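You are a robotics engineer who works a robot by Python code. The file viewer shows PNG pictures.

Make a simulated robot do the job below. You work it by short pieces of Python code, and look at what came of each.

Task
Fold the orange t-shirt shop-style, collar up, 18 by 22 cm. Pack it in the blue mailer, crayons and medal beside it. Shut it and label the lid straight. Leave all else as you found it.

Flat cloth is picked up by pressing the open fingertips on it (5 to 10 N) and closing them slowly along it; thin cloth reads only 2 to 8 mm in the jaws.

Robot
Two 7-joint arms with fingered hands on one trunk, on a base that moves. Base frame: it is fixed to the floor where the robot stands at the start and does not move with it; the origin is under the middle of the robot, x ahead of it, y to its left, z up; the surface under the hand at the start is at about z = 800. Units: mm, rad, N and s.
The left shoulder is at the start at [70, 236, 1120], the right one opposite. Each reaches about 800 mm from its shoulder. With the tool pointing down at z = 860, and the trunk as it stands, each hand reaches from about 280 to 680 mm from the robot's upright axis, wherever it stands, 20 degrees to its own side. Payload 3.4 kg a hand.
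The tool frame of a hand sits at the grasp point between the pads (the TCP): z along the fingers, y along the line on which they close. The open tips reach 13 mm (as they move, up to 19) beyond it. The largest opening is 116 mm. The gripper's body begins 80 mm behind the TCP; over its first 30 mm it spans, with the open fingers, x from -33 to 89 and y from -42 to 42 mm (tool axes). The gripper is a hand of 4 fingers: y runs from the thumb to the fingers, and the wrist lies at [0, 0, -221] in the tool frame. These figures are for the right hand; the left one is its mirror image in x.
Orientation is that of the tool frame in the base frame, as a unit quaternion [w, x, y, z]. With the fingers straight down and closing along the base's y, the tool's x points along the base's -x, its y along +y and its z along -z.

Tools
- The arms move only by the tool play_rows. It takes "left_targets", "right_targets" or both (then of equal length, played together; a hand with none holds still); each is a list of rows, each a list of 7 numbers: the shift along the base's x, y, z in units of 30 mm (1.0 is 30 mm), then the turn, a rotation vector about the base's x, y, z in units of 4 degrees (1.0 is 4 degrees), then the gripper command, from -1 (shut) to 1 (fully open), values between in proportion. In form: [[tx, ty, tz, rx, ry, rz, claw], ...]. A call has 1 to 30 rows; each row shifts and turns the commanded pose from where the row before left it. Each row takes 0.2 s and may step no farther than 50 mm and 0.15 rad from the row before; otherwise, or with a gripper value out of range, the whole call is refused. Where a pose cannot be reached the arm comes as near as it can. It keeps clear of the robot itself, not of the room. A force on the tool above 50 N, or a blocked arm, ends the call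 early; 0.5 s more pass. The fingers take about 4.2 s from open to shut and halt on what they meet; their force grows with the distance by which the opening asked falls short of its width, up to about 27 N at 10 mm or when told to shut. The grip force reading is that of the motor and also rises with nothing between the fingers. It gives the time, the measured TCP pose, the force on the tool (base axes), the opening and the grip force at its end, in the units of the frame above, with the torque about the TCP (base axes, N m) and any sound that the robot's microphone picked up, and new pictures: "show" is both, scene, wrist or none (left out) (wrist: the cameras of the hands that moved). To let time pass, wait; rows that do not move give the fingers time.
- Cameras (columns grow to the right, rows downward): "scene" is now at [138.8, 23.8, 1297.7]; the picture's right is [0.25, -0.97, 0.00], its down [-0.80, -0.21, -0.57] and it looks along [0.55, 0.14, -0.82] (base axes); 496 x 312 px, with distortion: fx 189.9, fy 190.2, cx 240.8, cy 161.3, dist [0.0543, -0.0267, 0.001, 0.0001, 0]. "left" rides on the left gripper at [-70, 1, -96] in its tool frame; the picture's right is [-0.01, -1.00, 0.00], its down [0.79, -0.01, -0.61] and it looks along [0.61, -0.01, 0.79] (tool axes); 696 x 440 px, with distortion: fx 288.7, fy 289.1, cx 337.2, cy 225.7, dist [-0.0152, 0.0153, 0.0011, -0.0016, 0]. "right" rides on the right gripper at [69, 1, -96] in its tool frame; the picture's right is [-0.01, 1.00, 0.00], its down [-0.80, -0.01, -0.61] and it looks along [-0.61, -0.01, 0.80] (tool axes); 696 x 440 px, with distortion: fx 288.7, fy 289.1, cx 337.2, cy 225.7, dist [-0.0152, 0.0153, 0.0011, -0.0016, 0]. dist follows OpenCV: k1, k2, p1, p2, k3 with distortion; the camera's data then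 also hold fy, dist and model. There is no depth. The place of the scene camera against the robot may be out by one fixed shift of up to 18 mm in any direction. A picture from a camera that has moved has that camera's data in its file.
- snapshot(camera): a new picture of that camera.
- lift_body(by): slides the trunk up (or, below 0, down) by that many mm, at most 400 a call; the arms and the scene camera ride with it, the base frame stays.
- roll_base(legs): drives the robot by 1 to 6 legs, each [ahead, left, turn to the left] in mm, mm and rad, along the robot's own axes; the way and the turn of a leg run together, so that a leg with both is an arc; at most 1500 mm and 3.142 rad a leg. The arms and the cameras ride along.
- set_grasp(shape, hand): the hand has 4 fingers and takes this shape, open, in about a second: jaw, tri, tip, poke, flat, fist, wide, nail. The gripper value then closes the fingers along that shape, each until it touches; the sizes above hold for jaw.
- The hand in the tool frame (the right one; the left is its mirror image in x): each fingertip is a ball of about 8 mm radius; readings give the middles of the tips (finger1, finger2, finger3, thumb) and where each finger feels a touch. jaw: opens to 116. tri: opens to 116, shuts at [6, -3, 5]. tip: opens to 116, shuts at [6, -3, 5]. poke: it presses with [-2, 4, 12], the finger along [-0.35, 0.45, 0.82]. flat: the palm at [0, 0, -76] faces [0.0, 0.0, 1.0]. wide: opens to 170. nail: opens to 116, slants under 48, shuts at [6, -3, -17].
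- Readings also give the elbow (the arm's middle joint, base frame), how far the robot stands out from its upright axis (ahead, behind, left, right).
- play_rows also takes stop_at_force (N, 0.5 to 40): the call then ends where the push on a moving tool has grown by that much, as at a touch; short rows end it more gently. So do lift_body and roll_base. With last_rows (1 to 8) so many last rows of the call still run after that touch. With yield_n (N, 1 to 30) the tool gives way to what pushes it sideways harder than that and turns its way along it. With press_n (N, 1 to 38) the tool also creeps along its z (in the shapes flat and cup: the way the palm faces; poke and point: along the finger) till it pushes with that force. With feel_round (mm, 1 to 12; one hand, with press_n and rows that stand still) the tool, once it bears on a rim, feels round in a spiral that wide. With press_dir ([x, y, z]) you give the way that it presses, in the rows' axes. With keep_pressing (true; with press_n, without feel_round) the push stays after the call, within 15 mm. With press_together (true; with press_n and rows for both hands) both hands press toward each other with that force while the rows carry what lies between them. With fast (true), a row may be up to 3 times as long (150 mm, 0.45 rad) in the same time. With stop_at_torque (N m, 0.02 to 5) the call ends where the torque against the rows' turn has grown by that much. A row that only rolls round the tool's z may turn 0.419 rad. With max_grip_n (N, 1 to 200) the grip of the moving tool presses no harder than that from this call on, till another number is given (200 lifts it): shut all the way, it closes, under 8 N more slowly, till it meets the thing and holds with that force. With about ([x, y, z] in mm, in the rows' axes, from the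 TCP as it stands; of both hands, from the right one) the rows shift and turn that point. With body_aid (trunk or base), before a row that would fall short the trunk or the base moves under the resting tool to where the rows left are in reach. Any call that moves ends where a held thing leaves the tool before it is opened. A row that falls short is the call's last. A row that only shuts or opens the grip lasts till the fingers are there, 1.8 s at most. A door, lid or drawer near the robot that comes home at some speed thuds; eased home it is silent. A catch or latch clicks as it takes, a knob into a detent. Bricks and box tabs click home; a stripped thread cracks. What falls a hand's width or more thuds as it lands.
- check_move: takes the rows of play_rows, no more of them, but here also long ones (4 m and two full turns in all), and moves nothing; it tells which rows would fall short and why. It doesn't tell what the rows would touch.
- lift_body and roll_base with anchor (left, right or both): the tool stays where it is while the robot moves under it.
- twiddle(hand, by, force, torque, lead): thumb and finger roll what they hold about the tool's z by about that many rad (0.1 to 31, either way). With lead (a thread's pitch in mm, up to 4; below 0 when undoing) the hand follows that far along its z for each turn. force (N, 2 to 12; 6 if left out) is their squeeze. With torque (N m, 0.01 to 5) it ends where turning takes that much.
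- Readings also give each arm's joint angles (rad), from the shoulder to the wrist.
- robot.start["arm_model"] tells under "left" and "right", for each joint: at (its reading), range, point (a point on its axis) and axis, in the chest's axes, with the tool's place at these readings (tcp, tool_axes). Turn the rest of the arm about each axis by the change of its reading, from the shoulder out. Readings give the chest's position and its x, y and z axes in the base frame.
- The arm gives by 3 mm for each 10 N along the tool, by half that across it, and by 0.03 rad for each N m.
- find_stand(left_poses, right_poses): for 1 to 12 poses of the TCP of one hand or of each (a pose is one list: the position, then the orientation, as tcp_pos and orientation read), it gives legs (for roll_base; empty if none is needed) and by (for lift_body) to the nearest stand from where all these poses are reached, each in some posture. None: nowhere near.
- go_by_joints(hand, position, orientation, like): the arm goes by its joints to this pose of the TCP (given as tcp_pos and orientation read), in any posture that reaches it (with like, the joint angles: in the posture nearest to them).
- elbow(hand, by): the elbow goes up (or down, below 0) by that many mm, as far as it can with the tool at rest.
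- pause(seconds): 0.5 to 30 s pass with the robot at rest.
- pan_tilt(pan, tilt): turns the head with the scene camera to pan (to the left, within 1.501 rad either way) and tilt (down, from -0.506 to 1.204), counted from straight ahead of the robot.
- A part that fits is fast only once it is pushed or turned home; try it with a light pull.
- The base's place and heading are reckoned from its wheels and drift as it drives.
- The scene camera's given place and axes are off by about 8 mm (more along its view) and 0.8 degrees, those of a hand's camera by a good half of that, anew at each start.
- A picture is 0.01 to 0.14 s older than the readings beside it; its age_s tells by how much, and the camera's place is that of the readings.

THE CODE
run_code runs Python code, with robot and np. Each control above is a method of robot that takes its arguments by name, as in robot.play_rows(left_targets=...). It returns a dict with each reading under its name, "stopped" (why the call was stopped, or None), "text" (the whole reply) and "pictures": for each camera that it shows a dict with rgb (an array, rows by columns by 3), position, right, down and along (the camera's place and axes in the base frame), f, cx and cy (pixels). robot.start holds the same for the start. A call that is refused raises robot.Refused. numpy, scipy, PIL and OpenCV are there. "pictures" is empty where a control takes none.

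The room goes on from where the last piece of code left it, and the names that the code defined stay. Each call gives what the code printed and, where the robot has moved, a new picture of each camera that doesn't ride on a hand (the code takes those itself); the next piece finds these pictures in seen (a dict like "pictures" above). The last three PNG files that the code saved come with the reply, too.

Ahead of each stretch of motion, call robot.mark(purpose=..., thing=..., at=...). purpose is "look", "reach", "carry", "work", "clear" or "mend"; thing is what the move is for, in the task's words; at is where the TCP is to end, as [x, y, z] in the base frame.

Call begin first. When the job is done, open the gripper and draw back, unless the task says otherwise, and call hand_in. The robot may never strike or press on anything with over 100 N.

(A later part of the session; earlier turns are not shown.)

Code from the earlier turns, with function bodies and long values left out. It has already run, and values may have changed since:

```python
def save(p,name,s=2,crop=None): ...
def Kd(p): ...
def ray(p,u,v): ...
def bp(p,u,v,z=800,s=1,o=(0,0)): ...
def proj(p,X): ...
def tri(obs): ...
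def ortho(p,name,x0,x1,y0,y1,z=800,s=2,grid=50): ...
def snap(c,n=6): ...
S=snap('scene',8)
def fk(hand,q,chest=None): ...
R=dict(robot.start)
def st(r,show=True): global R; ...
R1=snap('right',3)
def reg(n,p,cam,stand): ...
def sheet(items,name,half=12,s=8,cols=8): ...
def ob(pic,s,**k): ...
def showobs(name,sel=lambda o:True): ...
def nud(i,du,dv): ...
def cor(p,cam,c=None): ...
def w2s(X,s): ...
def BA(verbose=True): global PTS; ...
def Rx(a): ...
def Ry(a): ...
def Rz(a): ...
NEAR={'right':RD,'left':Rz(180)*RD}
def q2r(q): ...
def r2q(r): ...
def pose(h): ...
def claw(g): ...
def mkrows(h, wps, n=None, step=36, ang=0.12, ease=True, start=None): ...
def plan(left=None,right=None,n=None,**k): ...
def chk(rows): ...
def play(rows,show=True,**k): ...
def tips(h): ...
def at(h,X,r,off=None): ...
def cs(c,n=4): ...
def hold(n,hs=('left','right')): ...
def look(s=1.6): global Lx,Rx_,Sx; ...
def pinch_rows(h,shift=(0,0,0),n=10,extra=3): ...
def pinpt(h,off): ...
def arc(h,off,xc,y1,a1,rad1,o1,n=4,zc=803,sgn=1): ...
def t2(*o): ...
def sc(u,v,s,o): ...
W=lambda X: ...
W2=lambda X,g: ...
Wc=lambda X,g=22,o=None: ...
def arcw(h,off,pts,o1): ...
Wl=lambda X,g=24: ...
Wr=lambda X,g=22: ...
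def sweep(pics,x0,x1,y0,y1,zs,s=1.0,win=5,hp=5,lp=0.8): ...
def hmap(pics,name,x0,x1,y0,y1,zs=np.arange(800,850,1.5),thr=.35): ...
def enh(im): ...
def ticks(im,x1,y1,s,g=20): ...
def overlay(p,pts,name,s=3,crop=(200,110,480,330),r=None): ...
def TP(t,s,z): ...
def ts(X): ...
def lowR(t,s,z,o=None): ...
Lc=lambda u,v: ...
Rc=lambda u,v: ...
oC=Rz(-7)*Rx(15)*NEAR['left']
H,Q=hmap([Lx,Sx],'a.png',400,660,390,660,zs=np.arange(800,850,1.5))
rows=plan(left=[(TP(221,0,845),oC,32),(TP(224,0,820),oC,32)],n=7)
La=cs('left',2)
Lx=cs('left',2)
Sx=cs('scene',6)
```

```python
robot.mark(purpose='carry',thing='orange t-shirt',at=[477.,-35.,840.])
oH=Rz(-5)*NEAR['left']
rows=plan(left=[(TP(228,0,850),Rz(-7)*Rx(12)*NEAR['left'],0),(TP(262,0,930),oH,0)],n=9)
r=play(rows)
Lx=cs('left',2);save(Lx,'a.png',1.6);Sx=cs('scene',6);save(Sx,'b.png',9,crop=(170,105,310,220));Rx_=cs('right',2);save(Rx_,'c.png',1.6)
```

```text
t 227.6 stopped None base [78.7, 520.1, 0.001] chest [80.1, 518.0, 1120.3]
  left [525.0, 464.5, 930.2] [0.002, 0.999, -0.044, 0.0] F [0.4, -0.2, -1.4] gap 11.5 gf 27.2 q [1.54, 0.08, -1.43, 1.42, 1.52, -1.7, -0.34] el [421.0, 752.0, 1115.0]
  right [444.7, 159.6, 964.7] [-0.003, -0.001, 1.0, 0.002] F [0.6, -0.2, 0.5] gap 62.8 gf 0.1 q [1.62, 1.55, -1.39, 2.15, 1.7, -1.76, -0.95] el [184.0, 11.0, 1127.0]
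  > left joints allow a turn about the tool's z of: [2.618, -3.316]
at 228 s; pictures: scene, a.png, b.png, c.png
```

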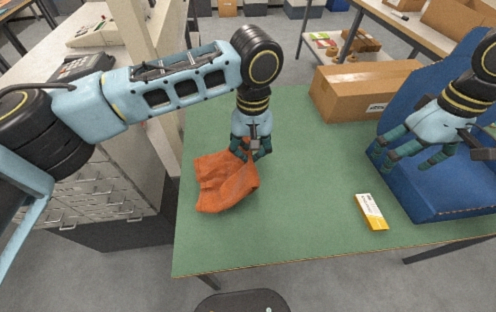

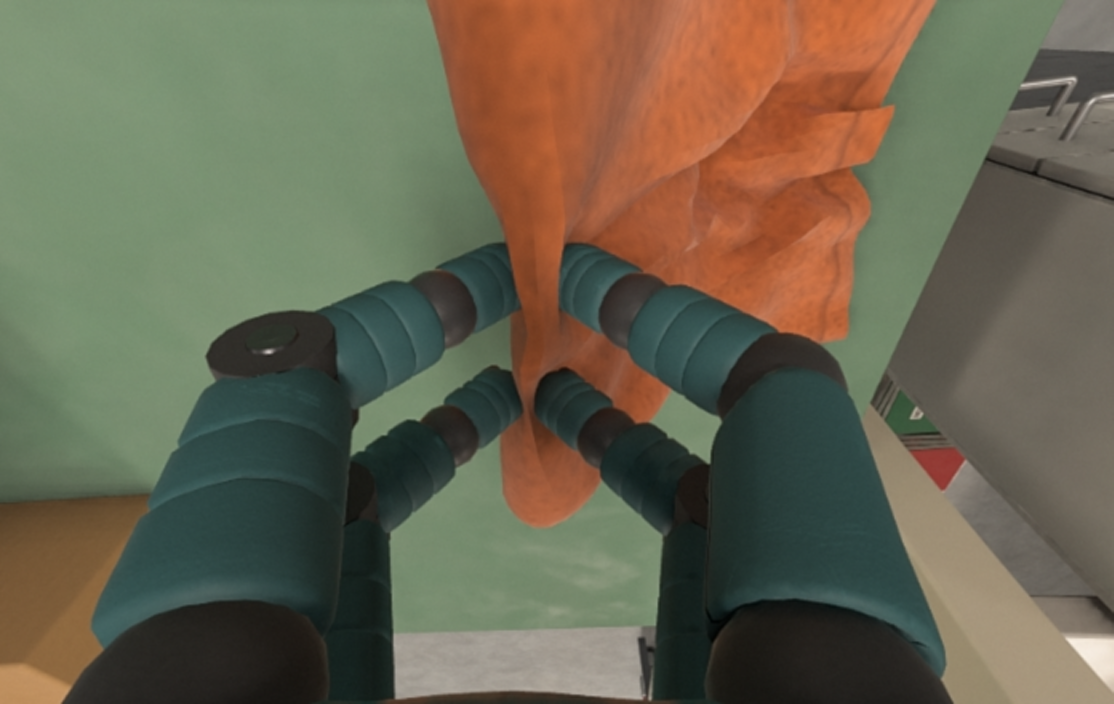

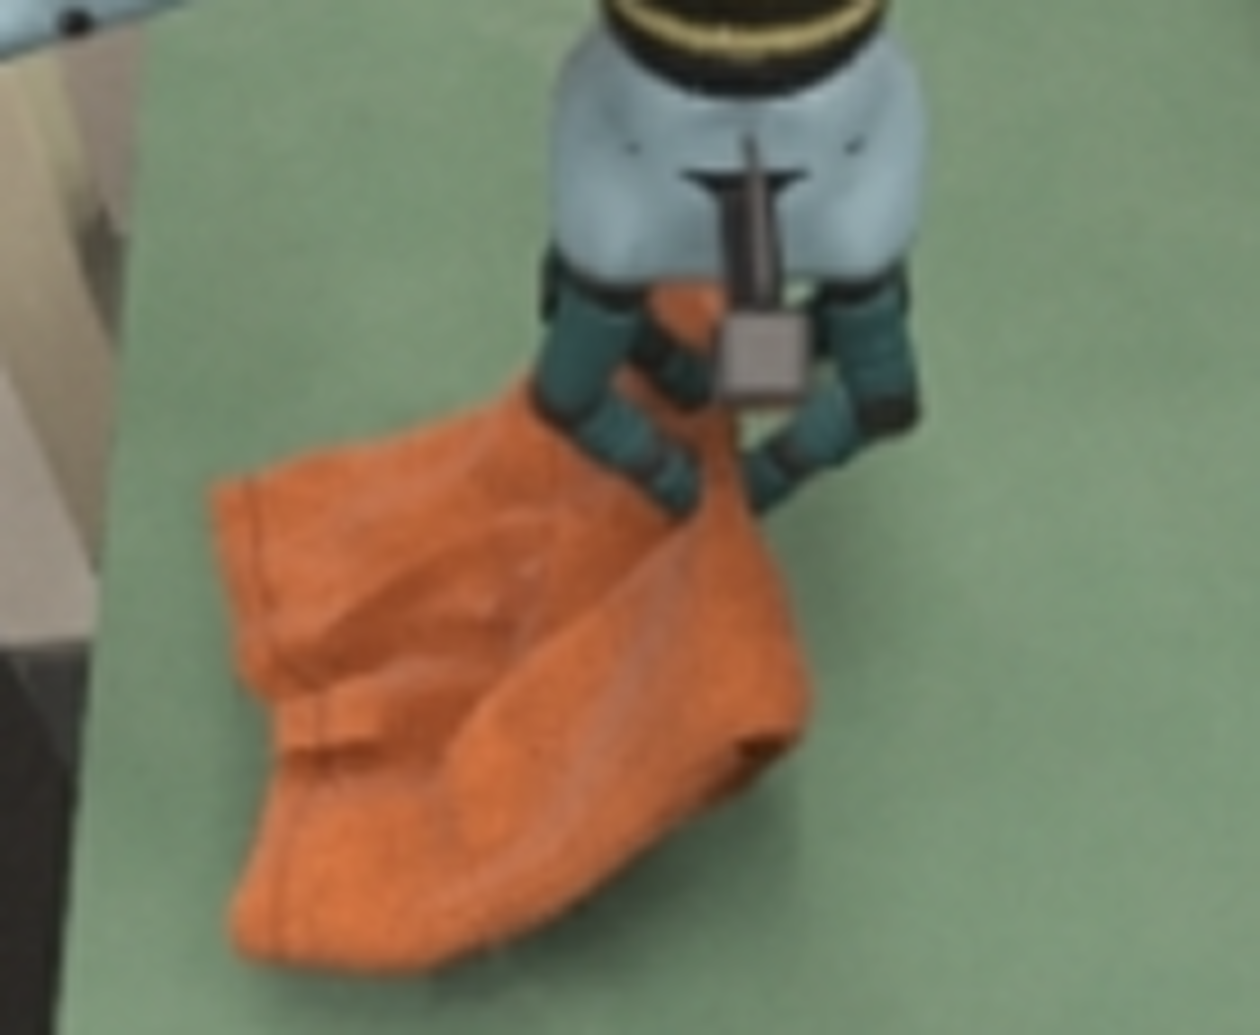

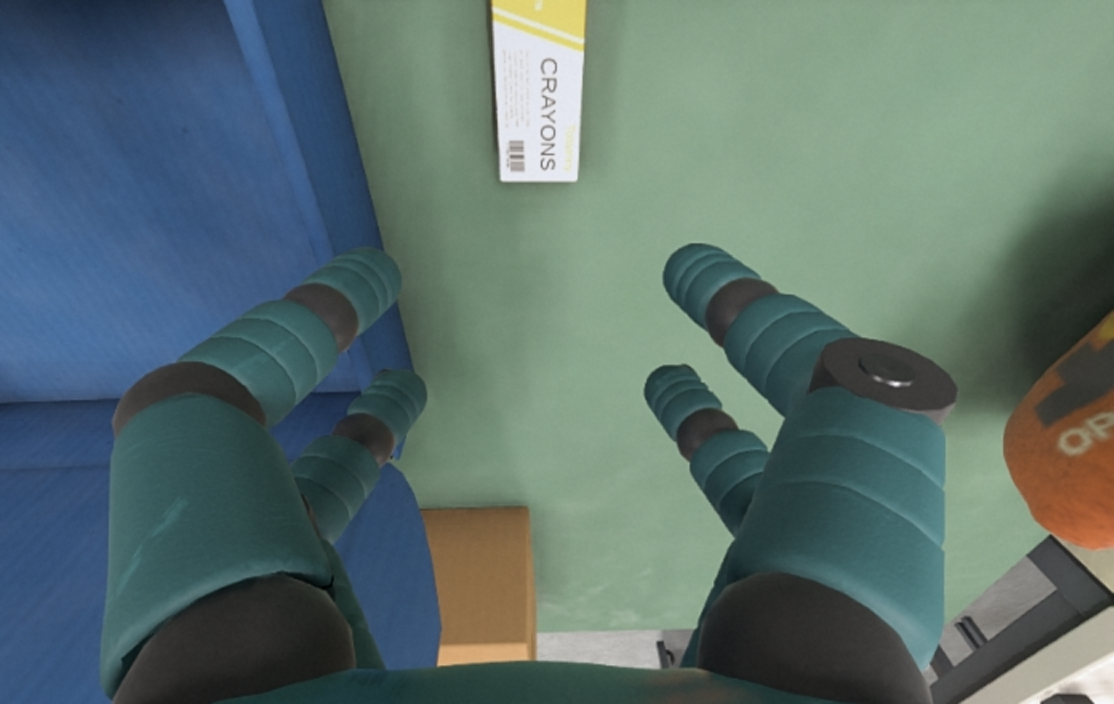

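```python
r=st(robot.lift_body(by=175))
Lx=cs('left',2);save(Lx,'a.png',1.6);Sx=cs('scene',6);save(Sx,'b.png',3);Rx_=cs('right',4);save(Rx_,'c.png',1.6)
```

```text
t 230.9 stopped None base [78.7, 520.1, 0.001] chest [80.9, 517.6, 1296.2]
  left [525.5, 464.3, 1104.2] [0.002, 0.999, -0.045, -0.001] F [1.2, -0.1, -1.0] gap 11.5 gf 27.2 q [1.53, 0.08, -1.43, 1.42, 1.52, -1.69, -0.34] el [421.0, 752.0, 1290.0]
  right [445.1, 159.6, 1139.3] [-0.003, -0.001, 1.0, 0.001] F [0.4, -0.1, -0.4] gap 62.8 gf 0.0 q [1.62, 1.55, -1.4, 2.15, 1.7, -1.76, -0.95] el [184.0, 11.0, 1303.0]
at 232 s; pictures: scene, a.png, b.png, c.png
```

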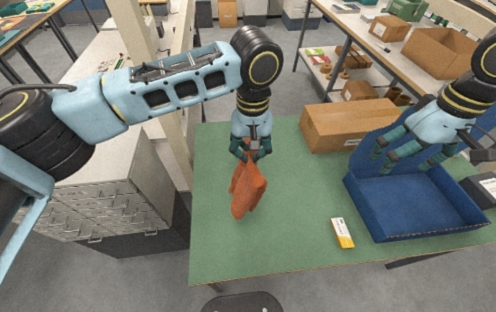

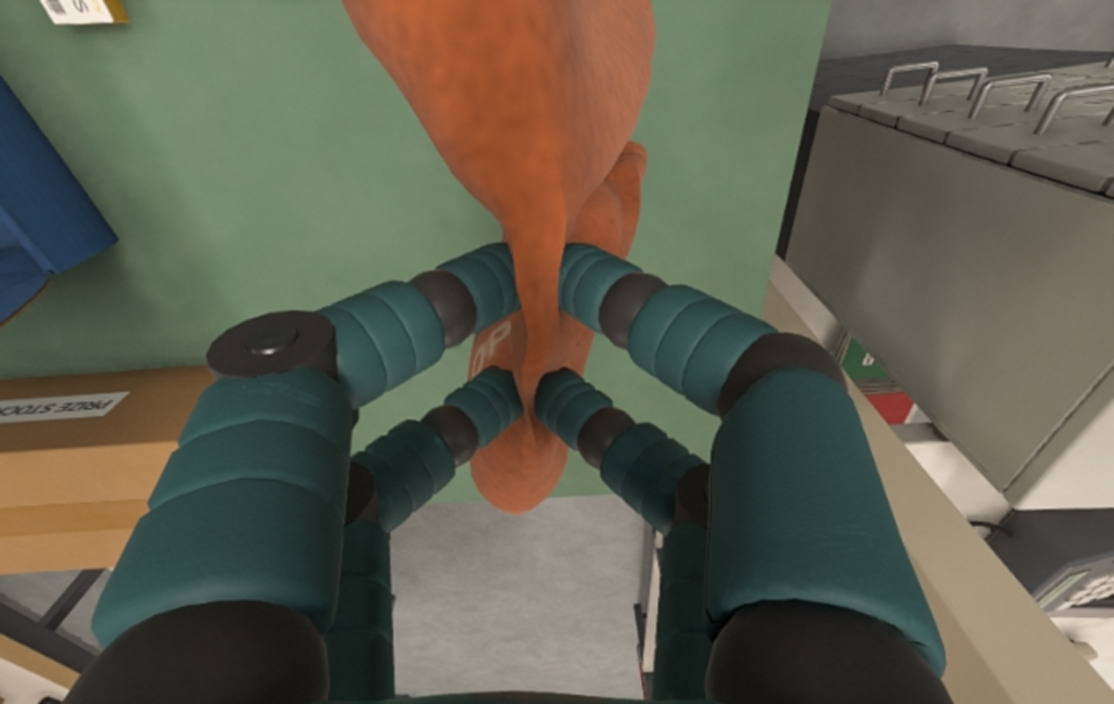

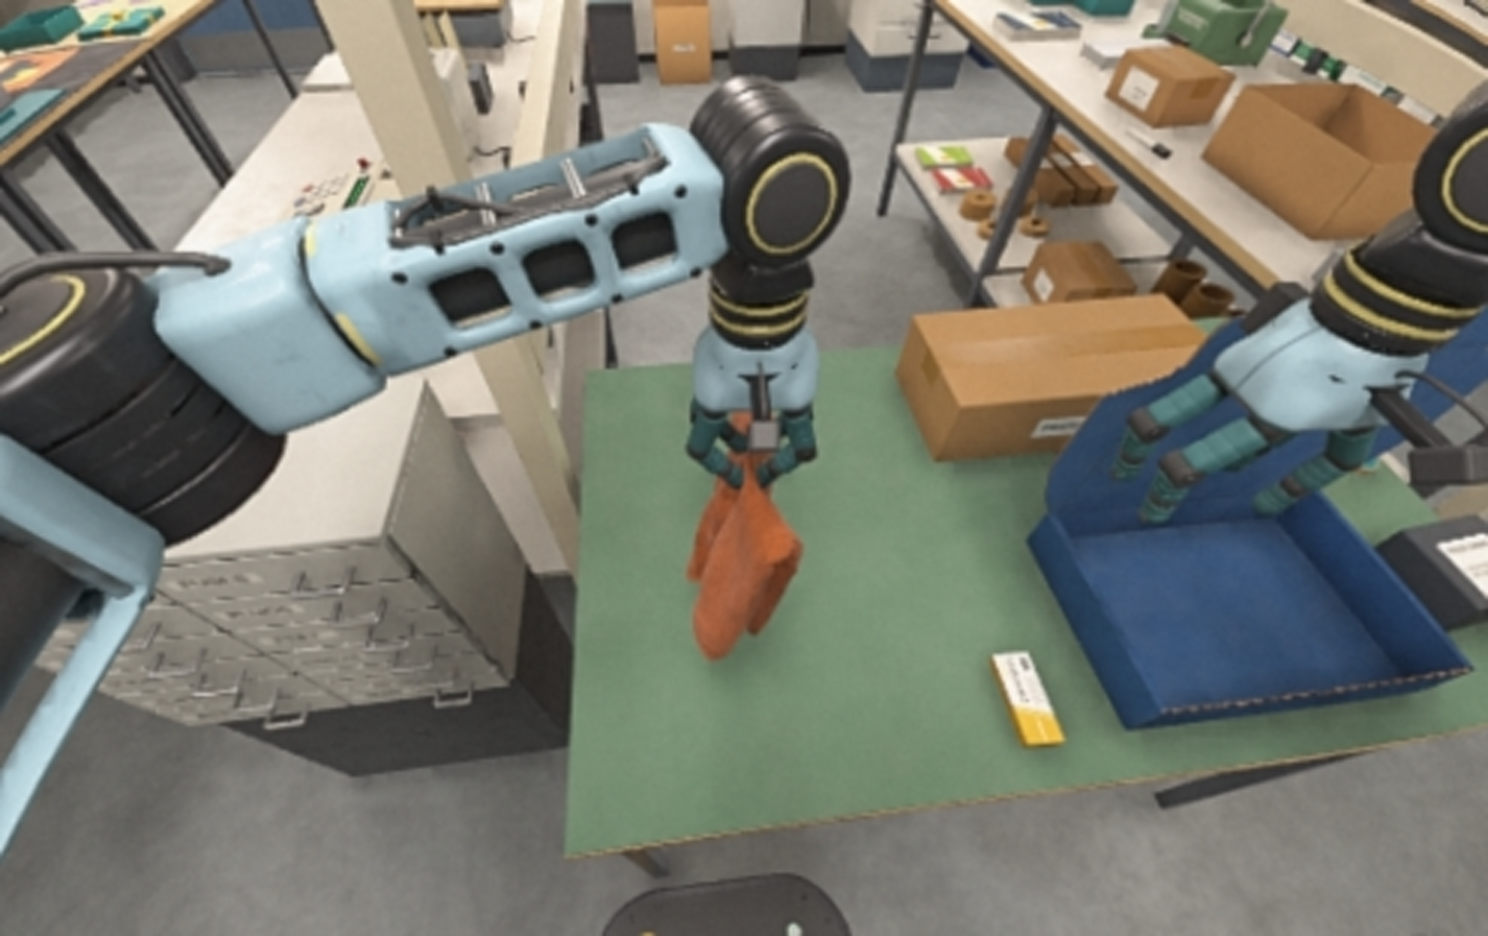

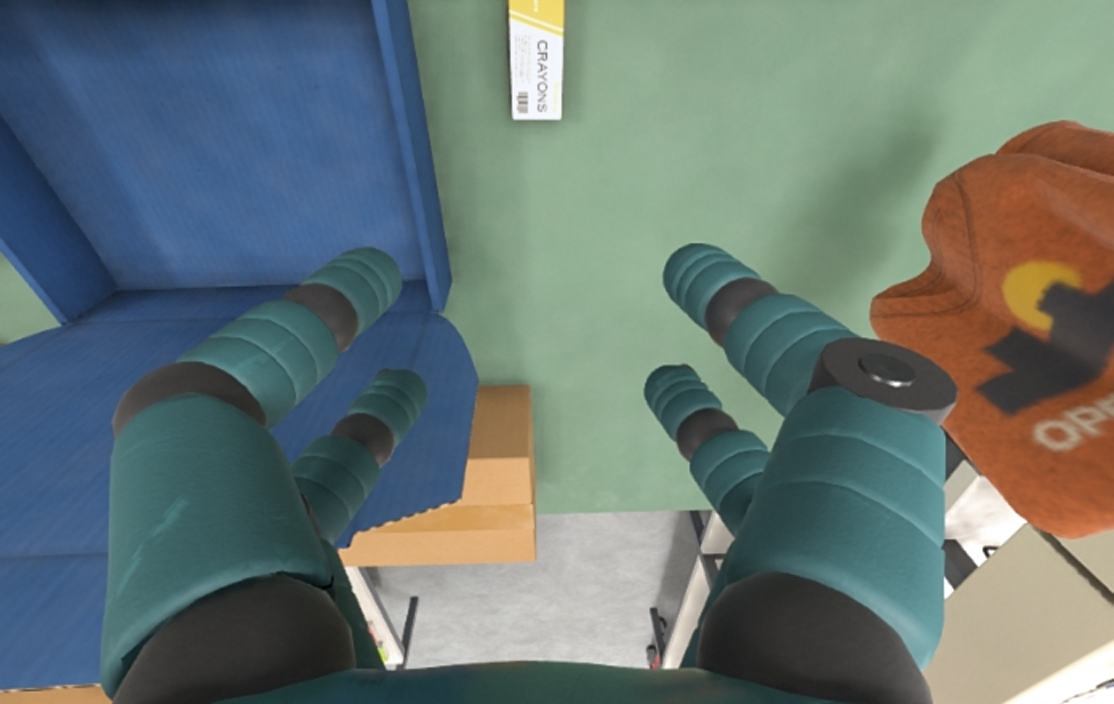

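```python
Sx=cs('scene',12);Rx_=cs('right',8);Lx=cs('left',4)
save(Sx,'a.png',13,crop=(215,135,285,228));save(Rx_,'b.png',4,crop=(500,55,696,355))
print(Sx['position'],Rx_['position'])
```

```text
[ 230.105  515.284 1466.289] [ 374.109  162.511 1237.724]
at 232 s; pictures: a.png, b.png
```

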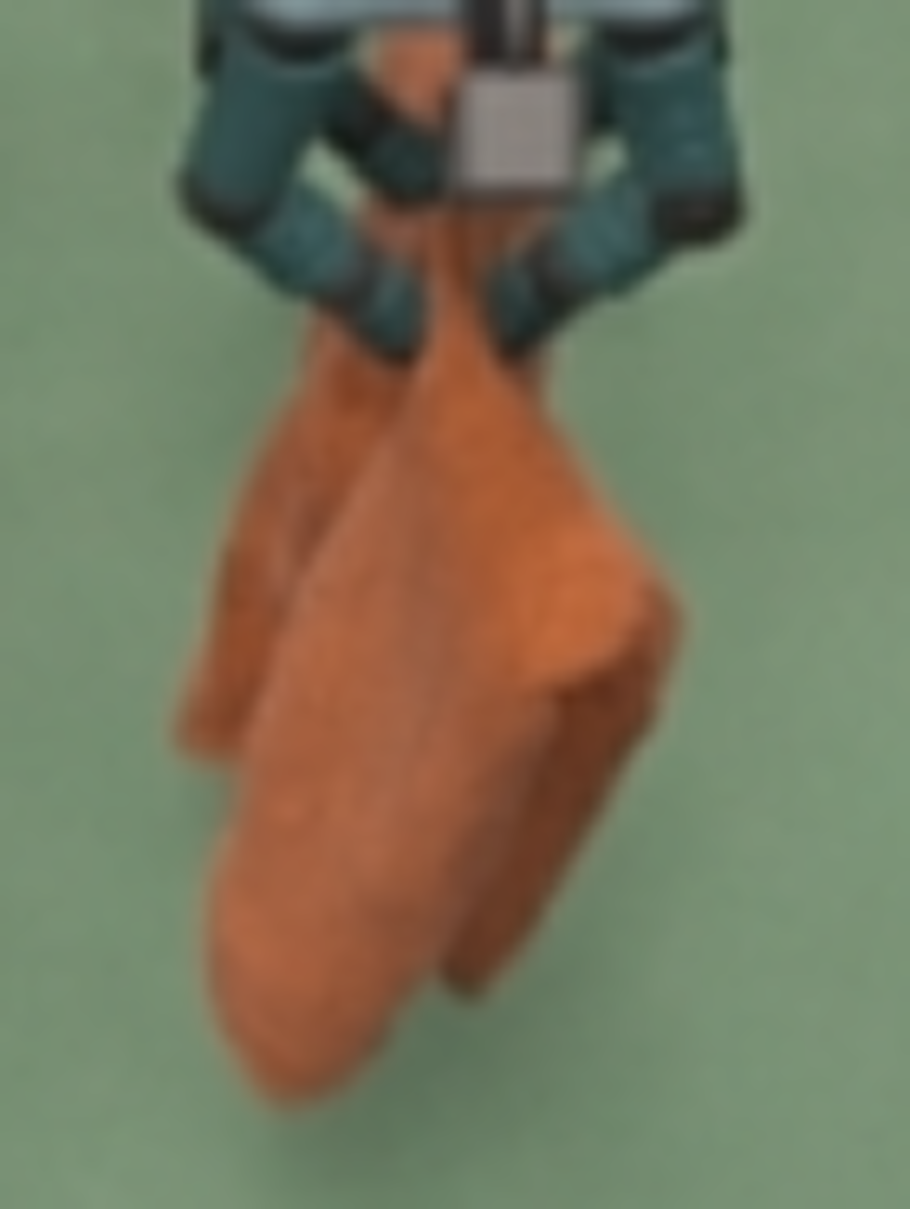

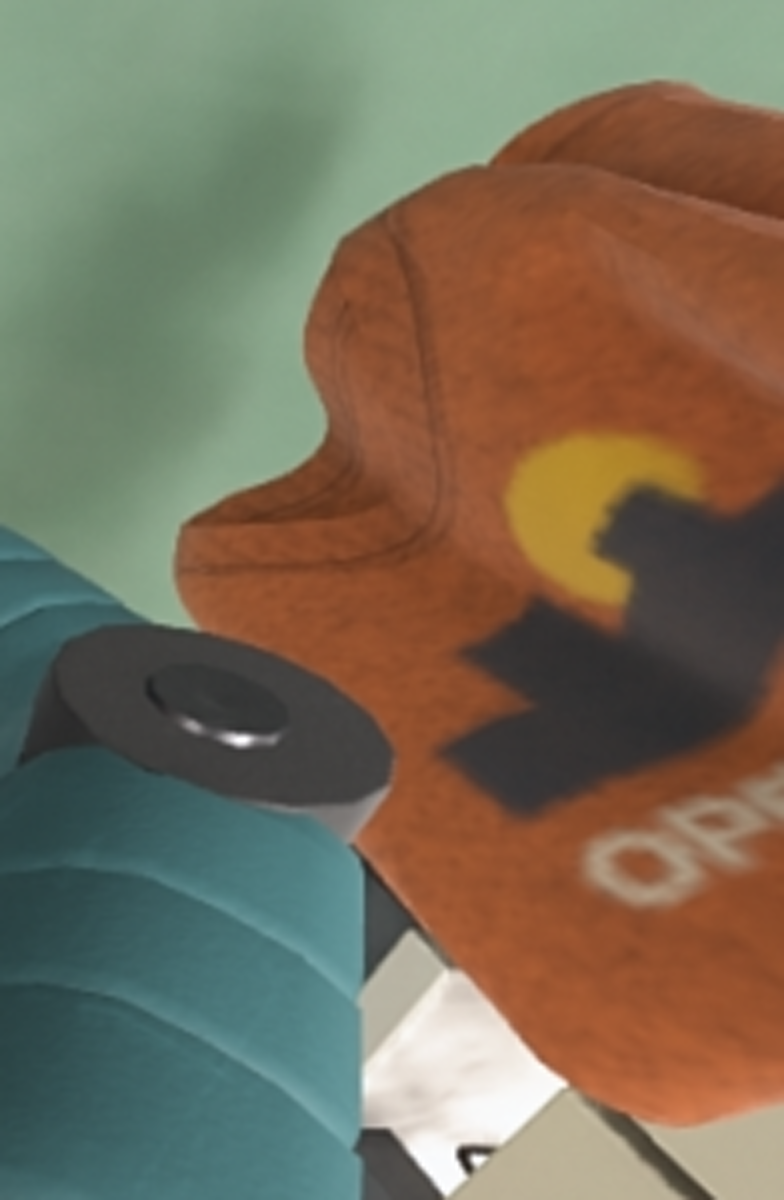

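```python
Sc=lambda u,v:(Sx,*sc(u,v,13,(215,135)))
Rc=lambda u,v:(Rx_,*sc(u,v,4,(500,55)))
for nm,o in dict(sh=[Sc(470,995),Rc(500,165)],hem=[Sc(295,1105),Rc(660,82)]).items():
    print(nm,tri(o))
def onplane(p,u,v,ax,val):
    c,r=ray(p,u,v);t=(val-c[ax])/r[ax];return np.round(c+t*r,1)
for y in (435,450,465,480):
    print(y,[onplane(*Rc(u,v),1,y).tolist() for u,v in [(335,245),(180,525),(328,430),(680,1125),(360,850)]])
print(robot.find_stand(left_poses=[[477,-245,1090]+list(r2q(NEAR['left'])),[477,-30,840]+list(r2q(Rx(-50)*NEAR['left']))])['text'])
```

```text
sh (array([451.4, 464.6, 918.9]), [0.3, 0.3])
hem (array([436. , 507. , 903.9]), [0.7, 0.7])
435 [[471.8, 435.0, 915.8], [563.0, 435.0, 908.5], [513.7, 435.0, 943.3], [595.2, 435.0, 1103.1], [601.6, 435.0, 1018.4]]
450 [[477.2, 450.0, 898.1], [573.3, 450.0, 890.3], [521.4, 450.0, 927.1], [607.4, 450.0, 1095.7], [614.1, 450.0, 1006.3]]
465 [[482.6, 465.0, 880.4], [583.7, 465.0, 872.2], [529.1, 465.0, 910.9], [619.6, 465.0, 1088.3], [626.6, 465.0, 994.3]]
480 [[488.0, 480.0, 862.7], [594.1, 480.0, 854.1], [536.8, 480.0, 894.6], [631.7, 480.0, 1080.9], [639.1, 480.0, 982.2]]
legs: [[150.0, -600.0, 0.0]]
by: 0.0
at 232 s; pictures: scene
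```

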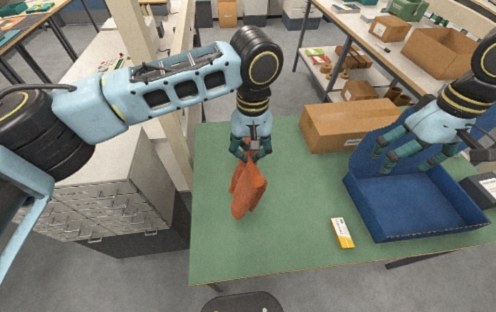

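```python
P0=robot.start['pictures'];print(P0.keys())
save(P0['right'] if 'right' in P0 else R1,'a.png',1.8)
save(S,'b.png',3)
print({k:v for k,v in R.items() if k.startswith(('stands','trunk','head'))})
```

```text
dict_keys(['scene', 'right', 'left'])
{'trunk travel left (down, up)': [-803.0, 137.0], 'stands out': [490.0, 260.0, 300.0, 580.0], 'head pan, tilt': [-0.122, 0.922]}
at 232 s; pictures: a.png, b.png
```

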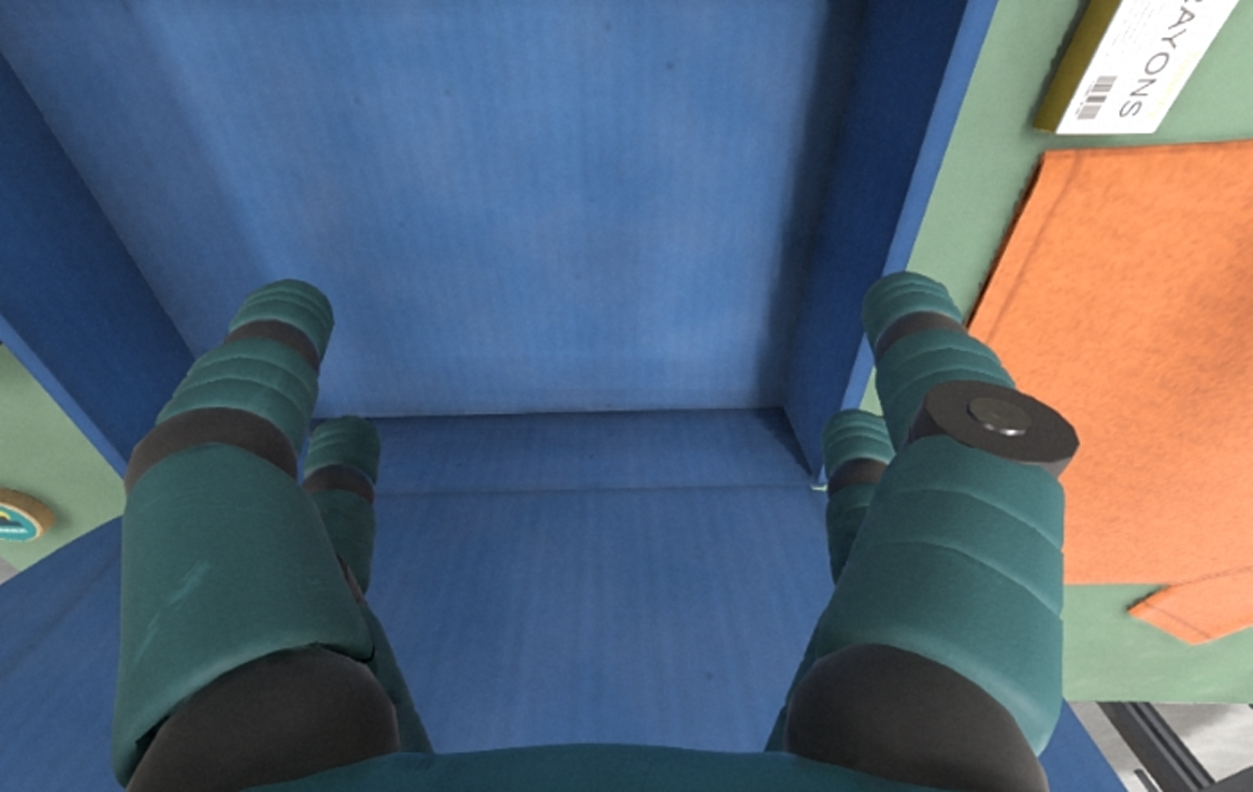

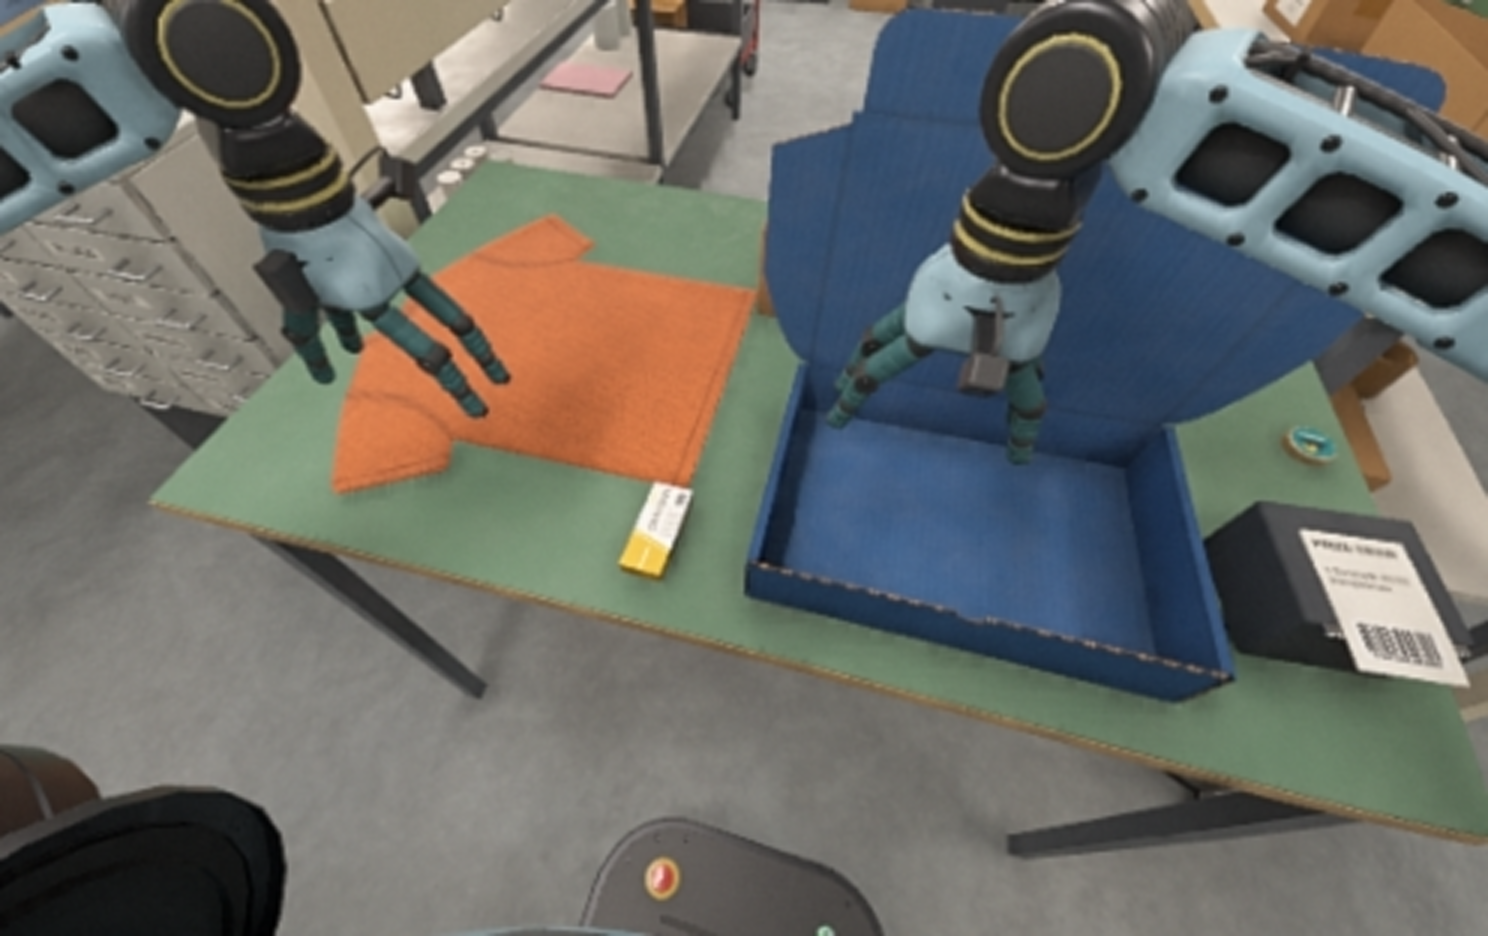

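```python
print([bp(Sx,u,v,z=0,s=3).tolist() for u,v in [(1160,800),(1487,735),(1487,830),(1487,935),(1300,935)]])
rows=plan(left=[((477,393,1114),NEAR['left'],0)],n=8)
chk(rows);
```

```text
[[354.7, -469.9, 0.0], [390.1, -1342.8, 0.0], [201.2, -1180.0, 0.0], [10.1, -1042.5, 0.0], [95.5, -619.7, 0.0]]
check 8 rows: every row is in reach
left fingertips at the last pose, as now bent (base frame): [[458.0, 387.0, 1113.0], [496.0, 385.0, 1112.0], [496.0, 401.0, 1113.0], [459.0, 404.0, 1112.0]]
at 232 s; pictures: scene
```

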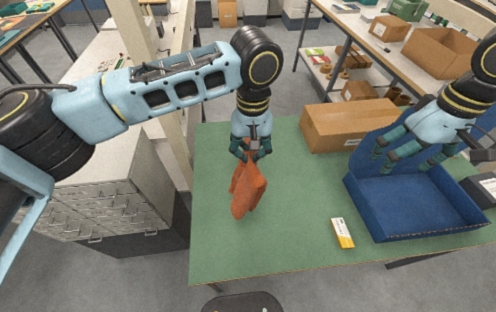

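```python
robot.mark(purpose='carry',thing='orange t-shirt',at=[477.,-232.,1114.])
r=play(rows,False)
r=st(robot.roll_base(legs=[[0,-620,0]]))
Sx=cs('scene',8);Rx_=cs('right',6);Lx=cs('left',4)
save(Sx,'a.png',3);save(Rx_,'b.png',1.8);save(Lx,'c.png',1.6)
```

```text
t 237.9 stopped None base [83.1, -85.8, 0.01] chest [86.7, -88.1, 1296.3]
  left [483.8, -209.0, 1115.4] [0.0, 1.0, 0.003, 0.0] F [1.0, -0.6, -0.8] gap 11.5 gf 26.9 q [1.55, -0.14, -1.42, 1.34, 1.51, -1.72, -0.11] el [419.0, 88.0, 1295.0]
  right [453.0, -443.1, 1140.5] [-0.003, -0.004, 1.0, 0.001] F [0.7, -0.3, 0.9] gap 62.8 gf 0.0 q [1.62, 1.55, -1.4, 2.15, 1.7, -1.76, -0.95] el [194.0, -594.0, 1303.0]
at 238 s; pictures: scene, a.png, b.png, c.png
```

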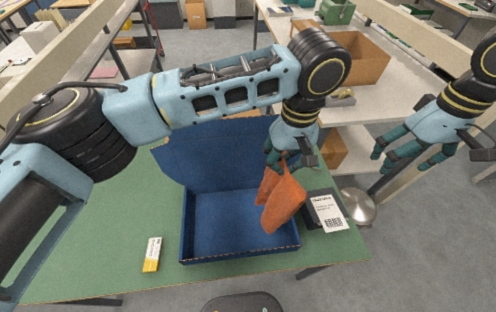

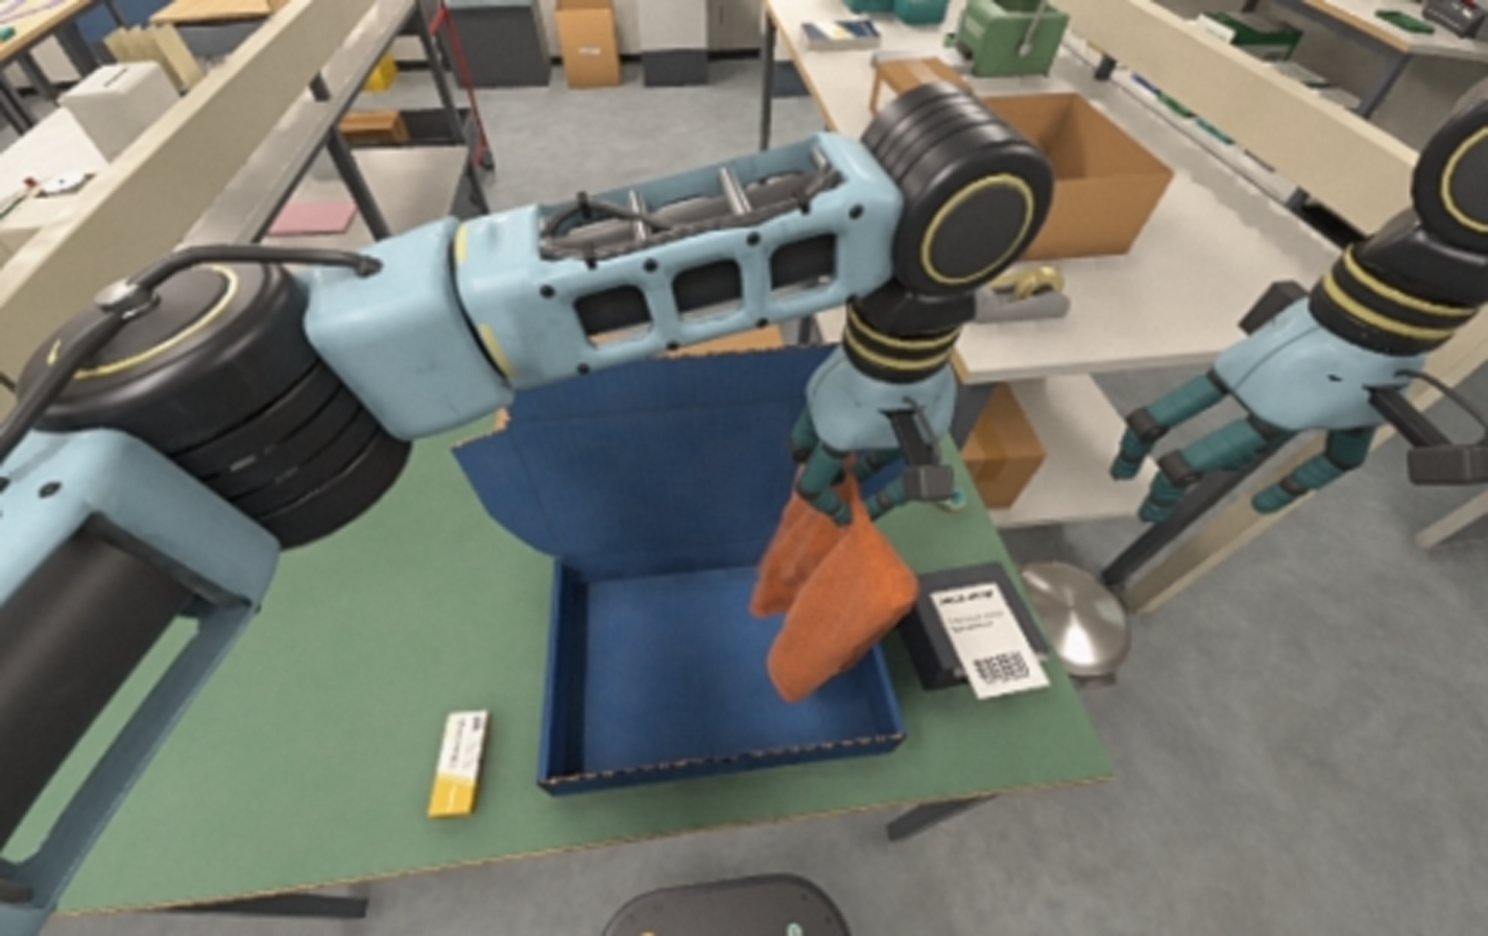

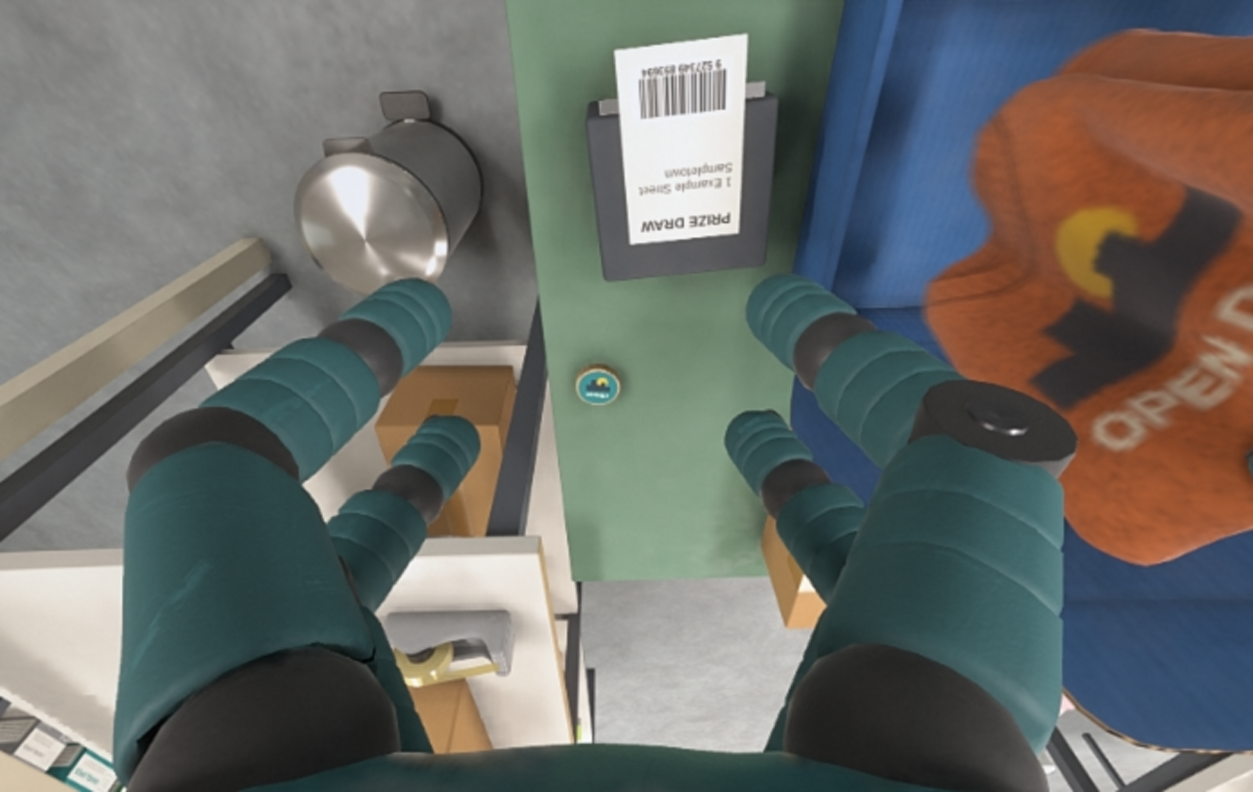

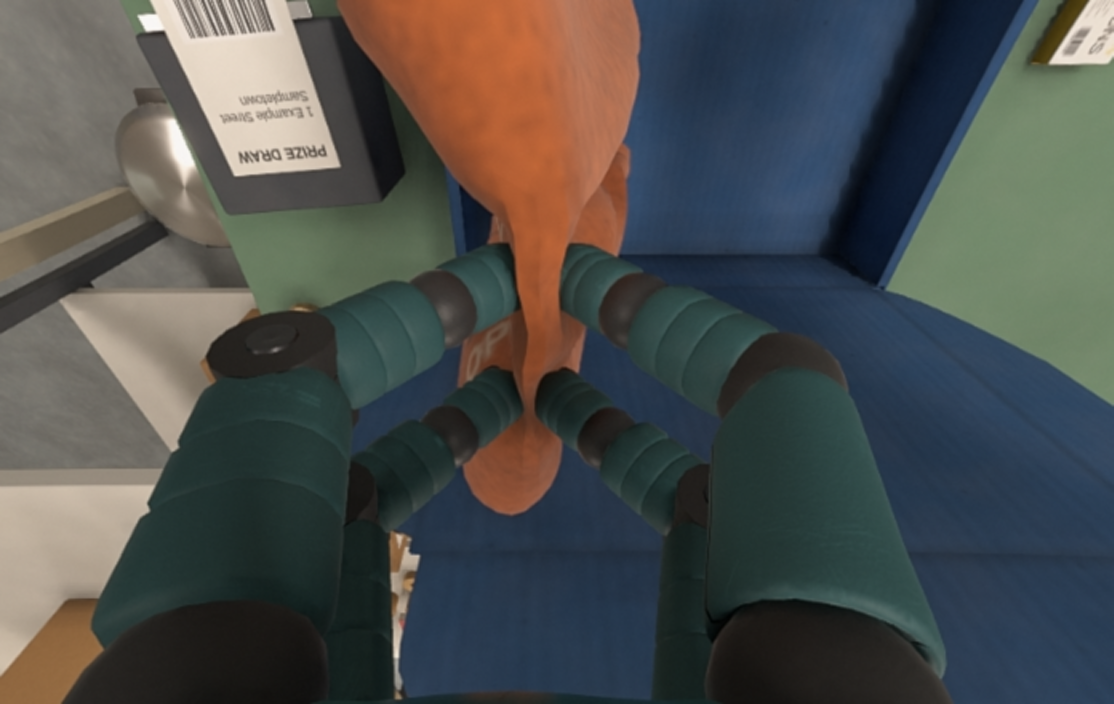

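```python
Sx=cs('scene',12);Rx_=cs('right',8);Lx=cs('left',8)
SB,RB,LB=Sx,Rx_,Lx
save(Sx,'a.png',7,crop=(135,140,360,280))
save(Rx_,'b.png',4,crop=(290,0,600,240))
save(Lx,'c.png',2)
```

```text
at 241 s; pictures: a.png, b.png, c.png
```

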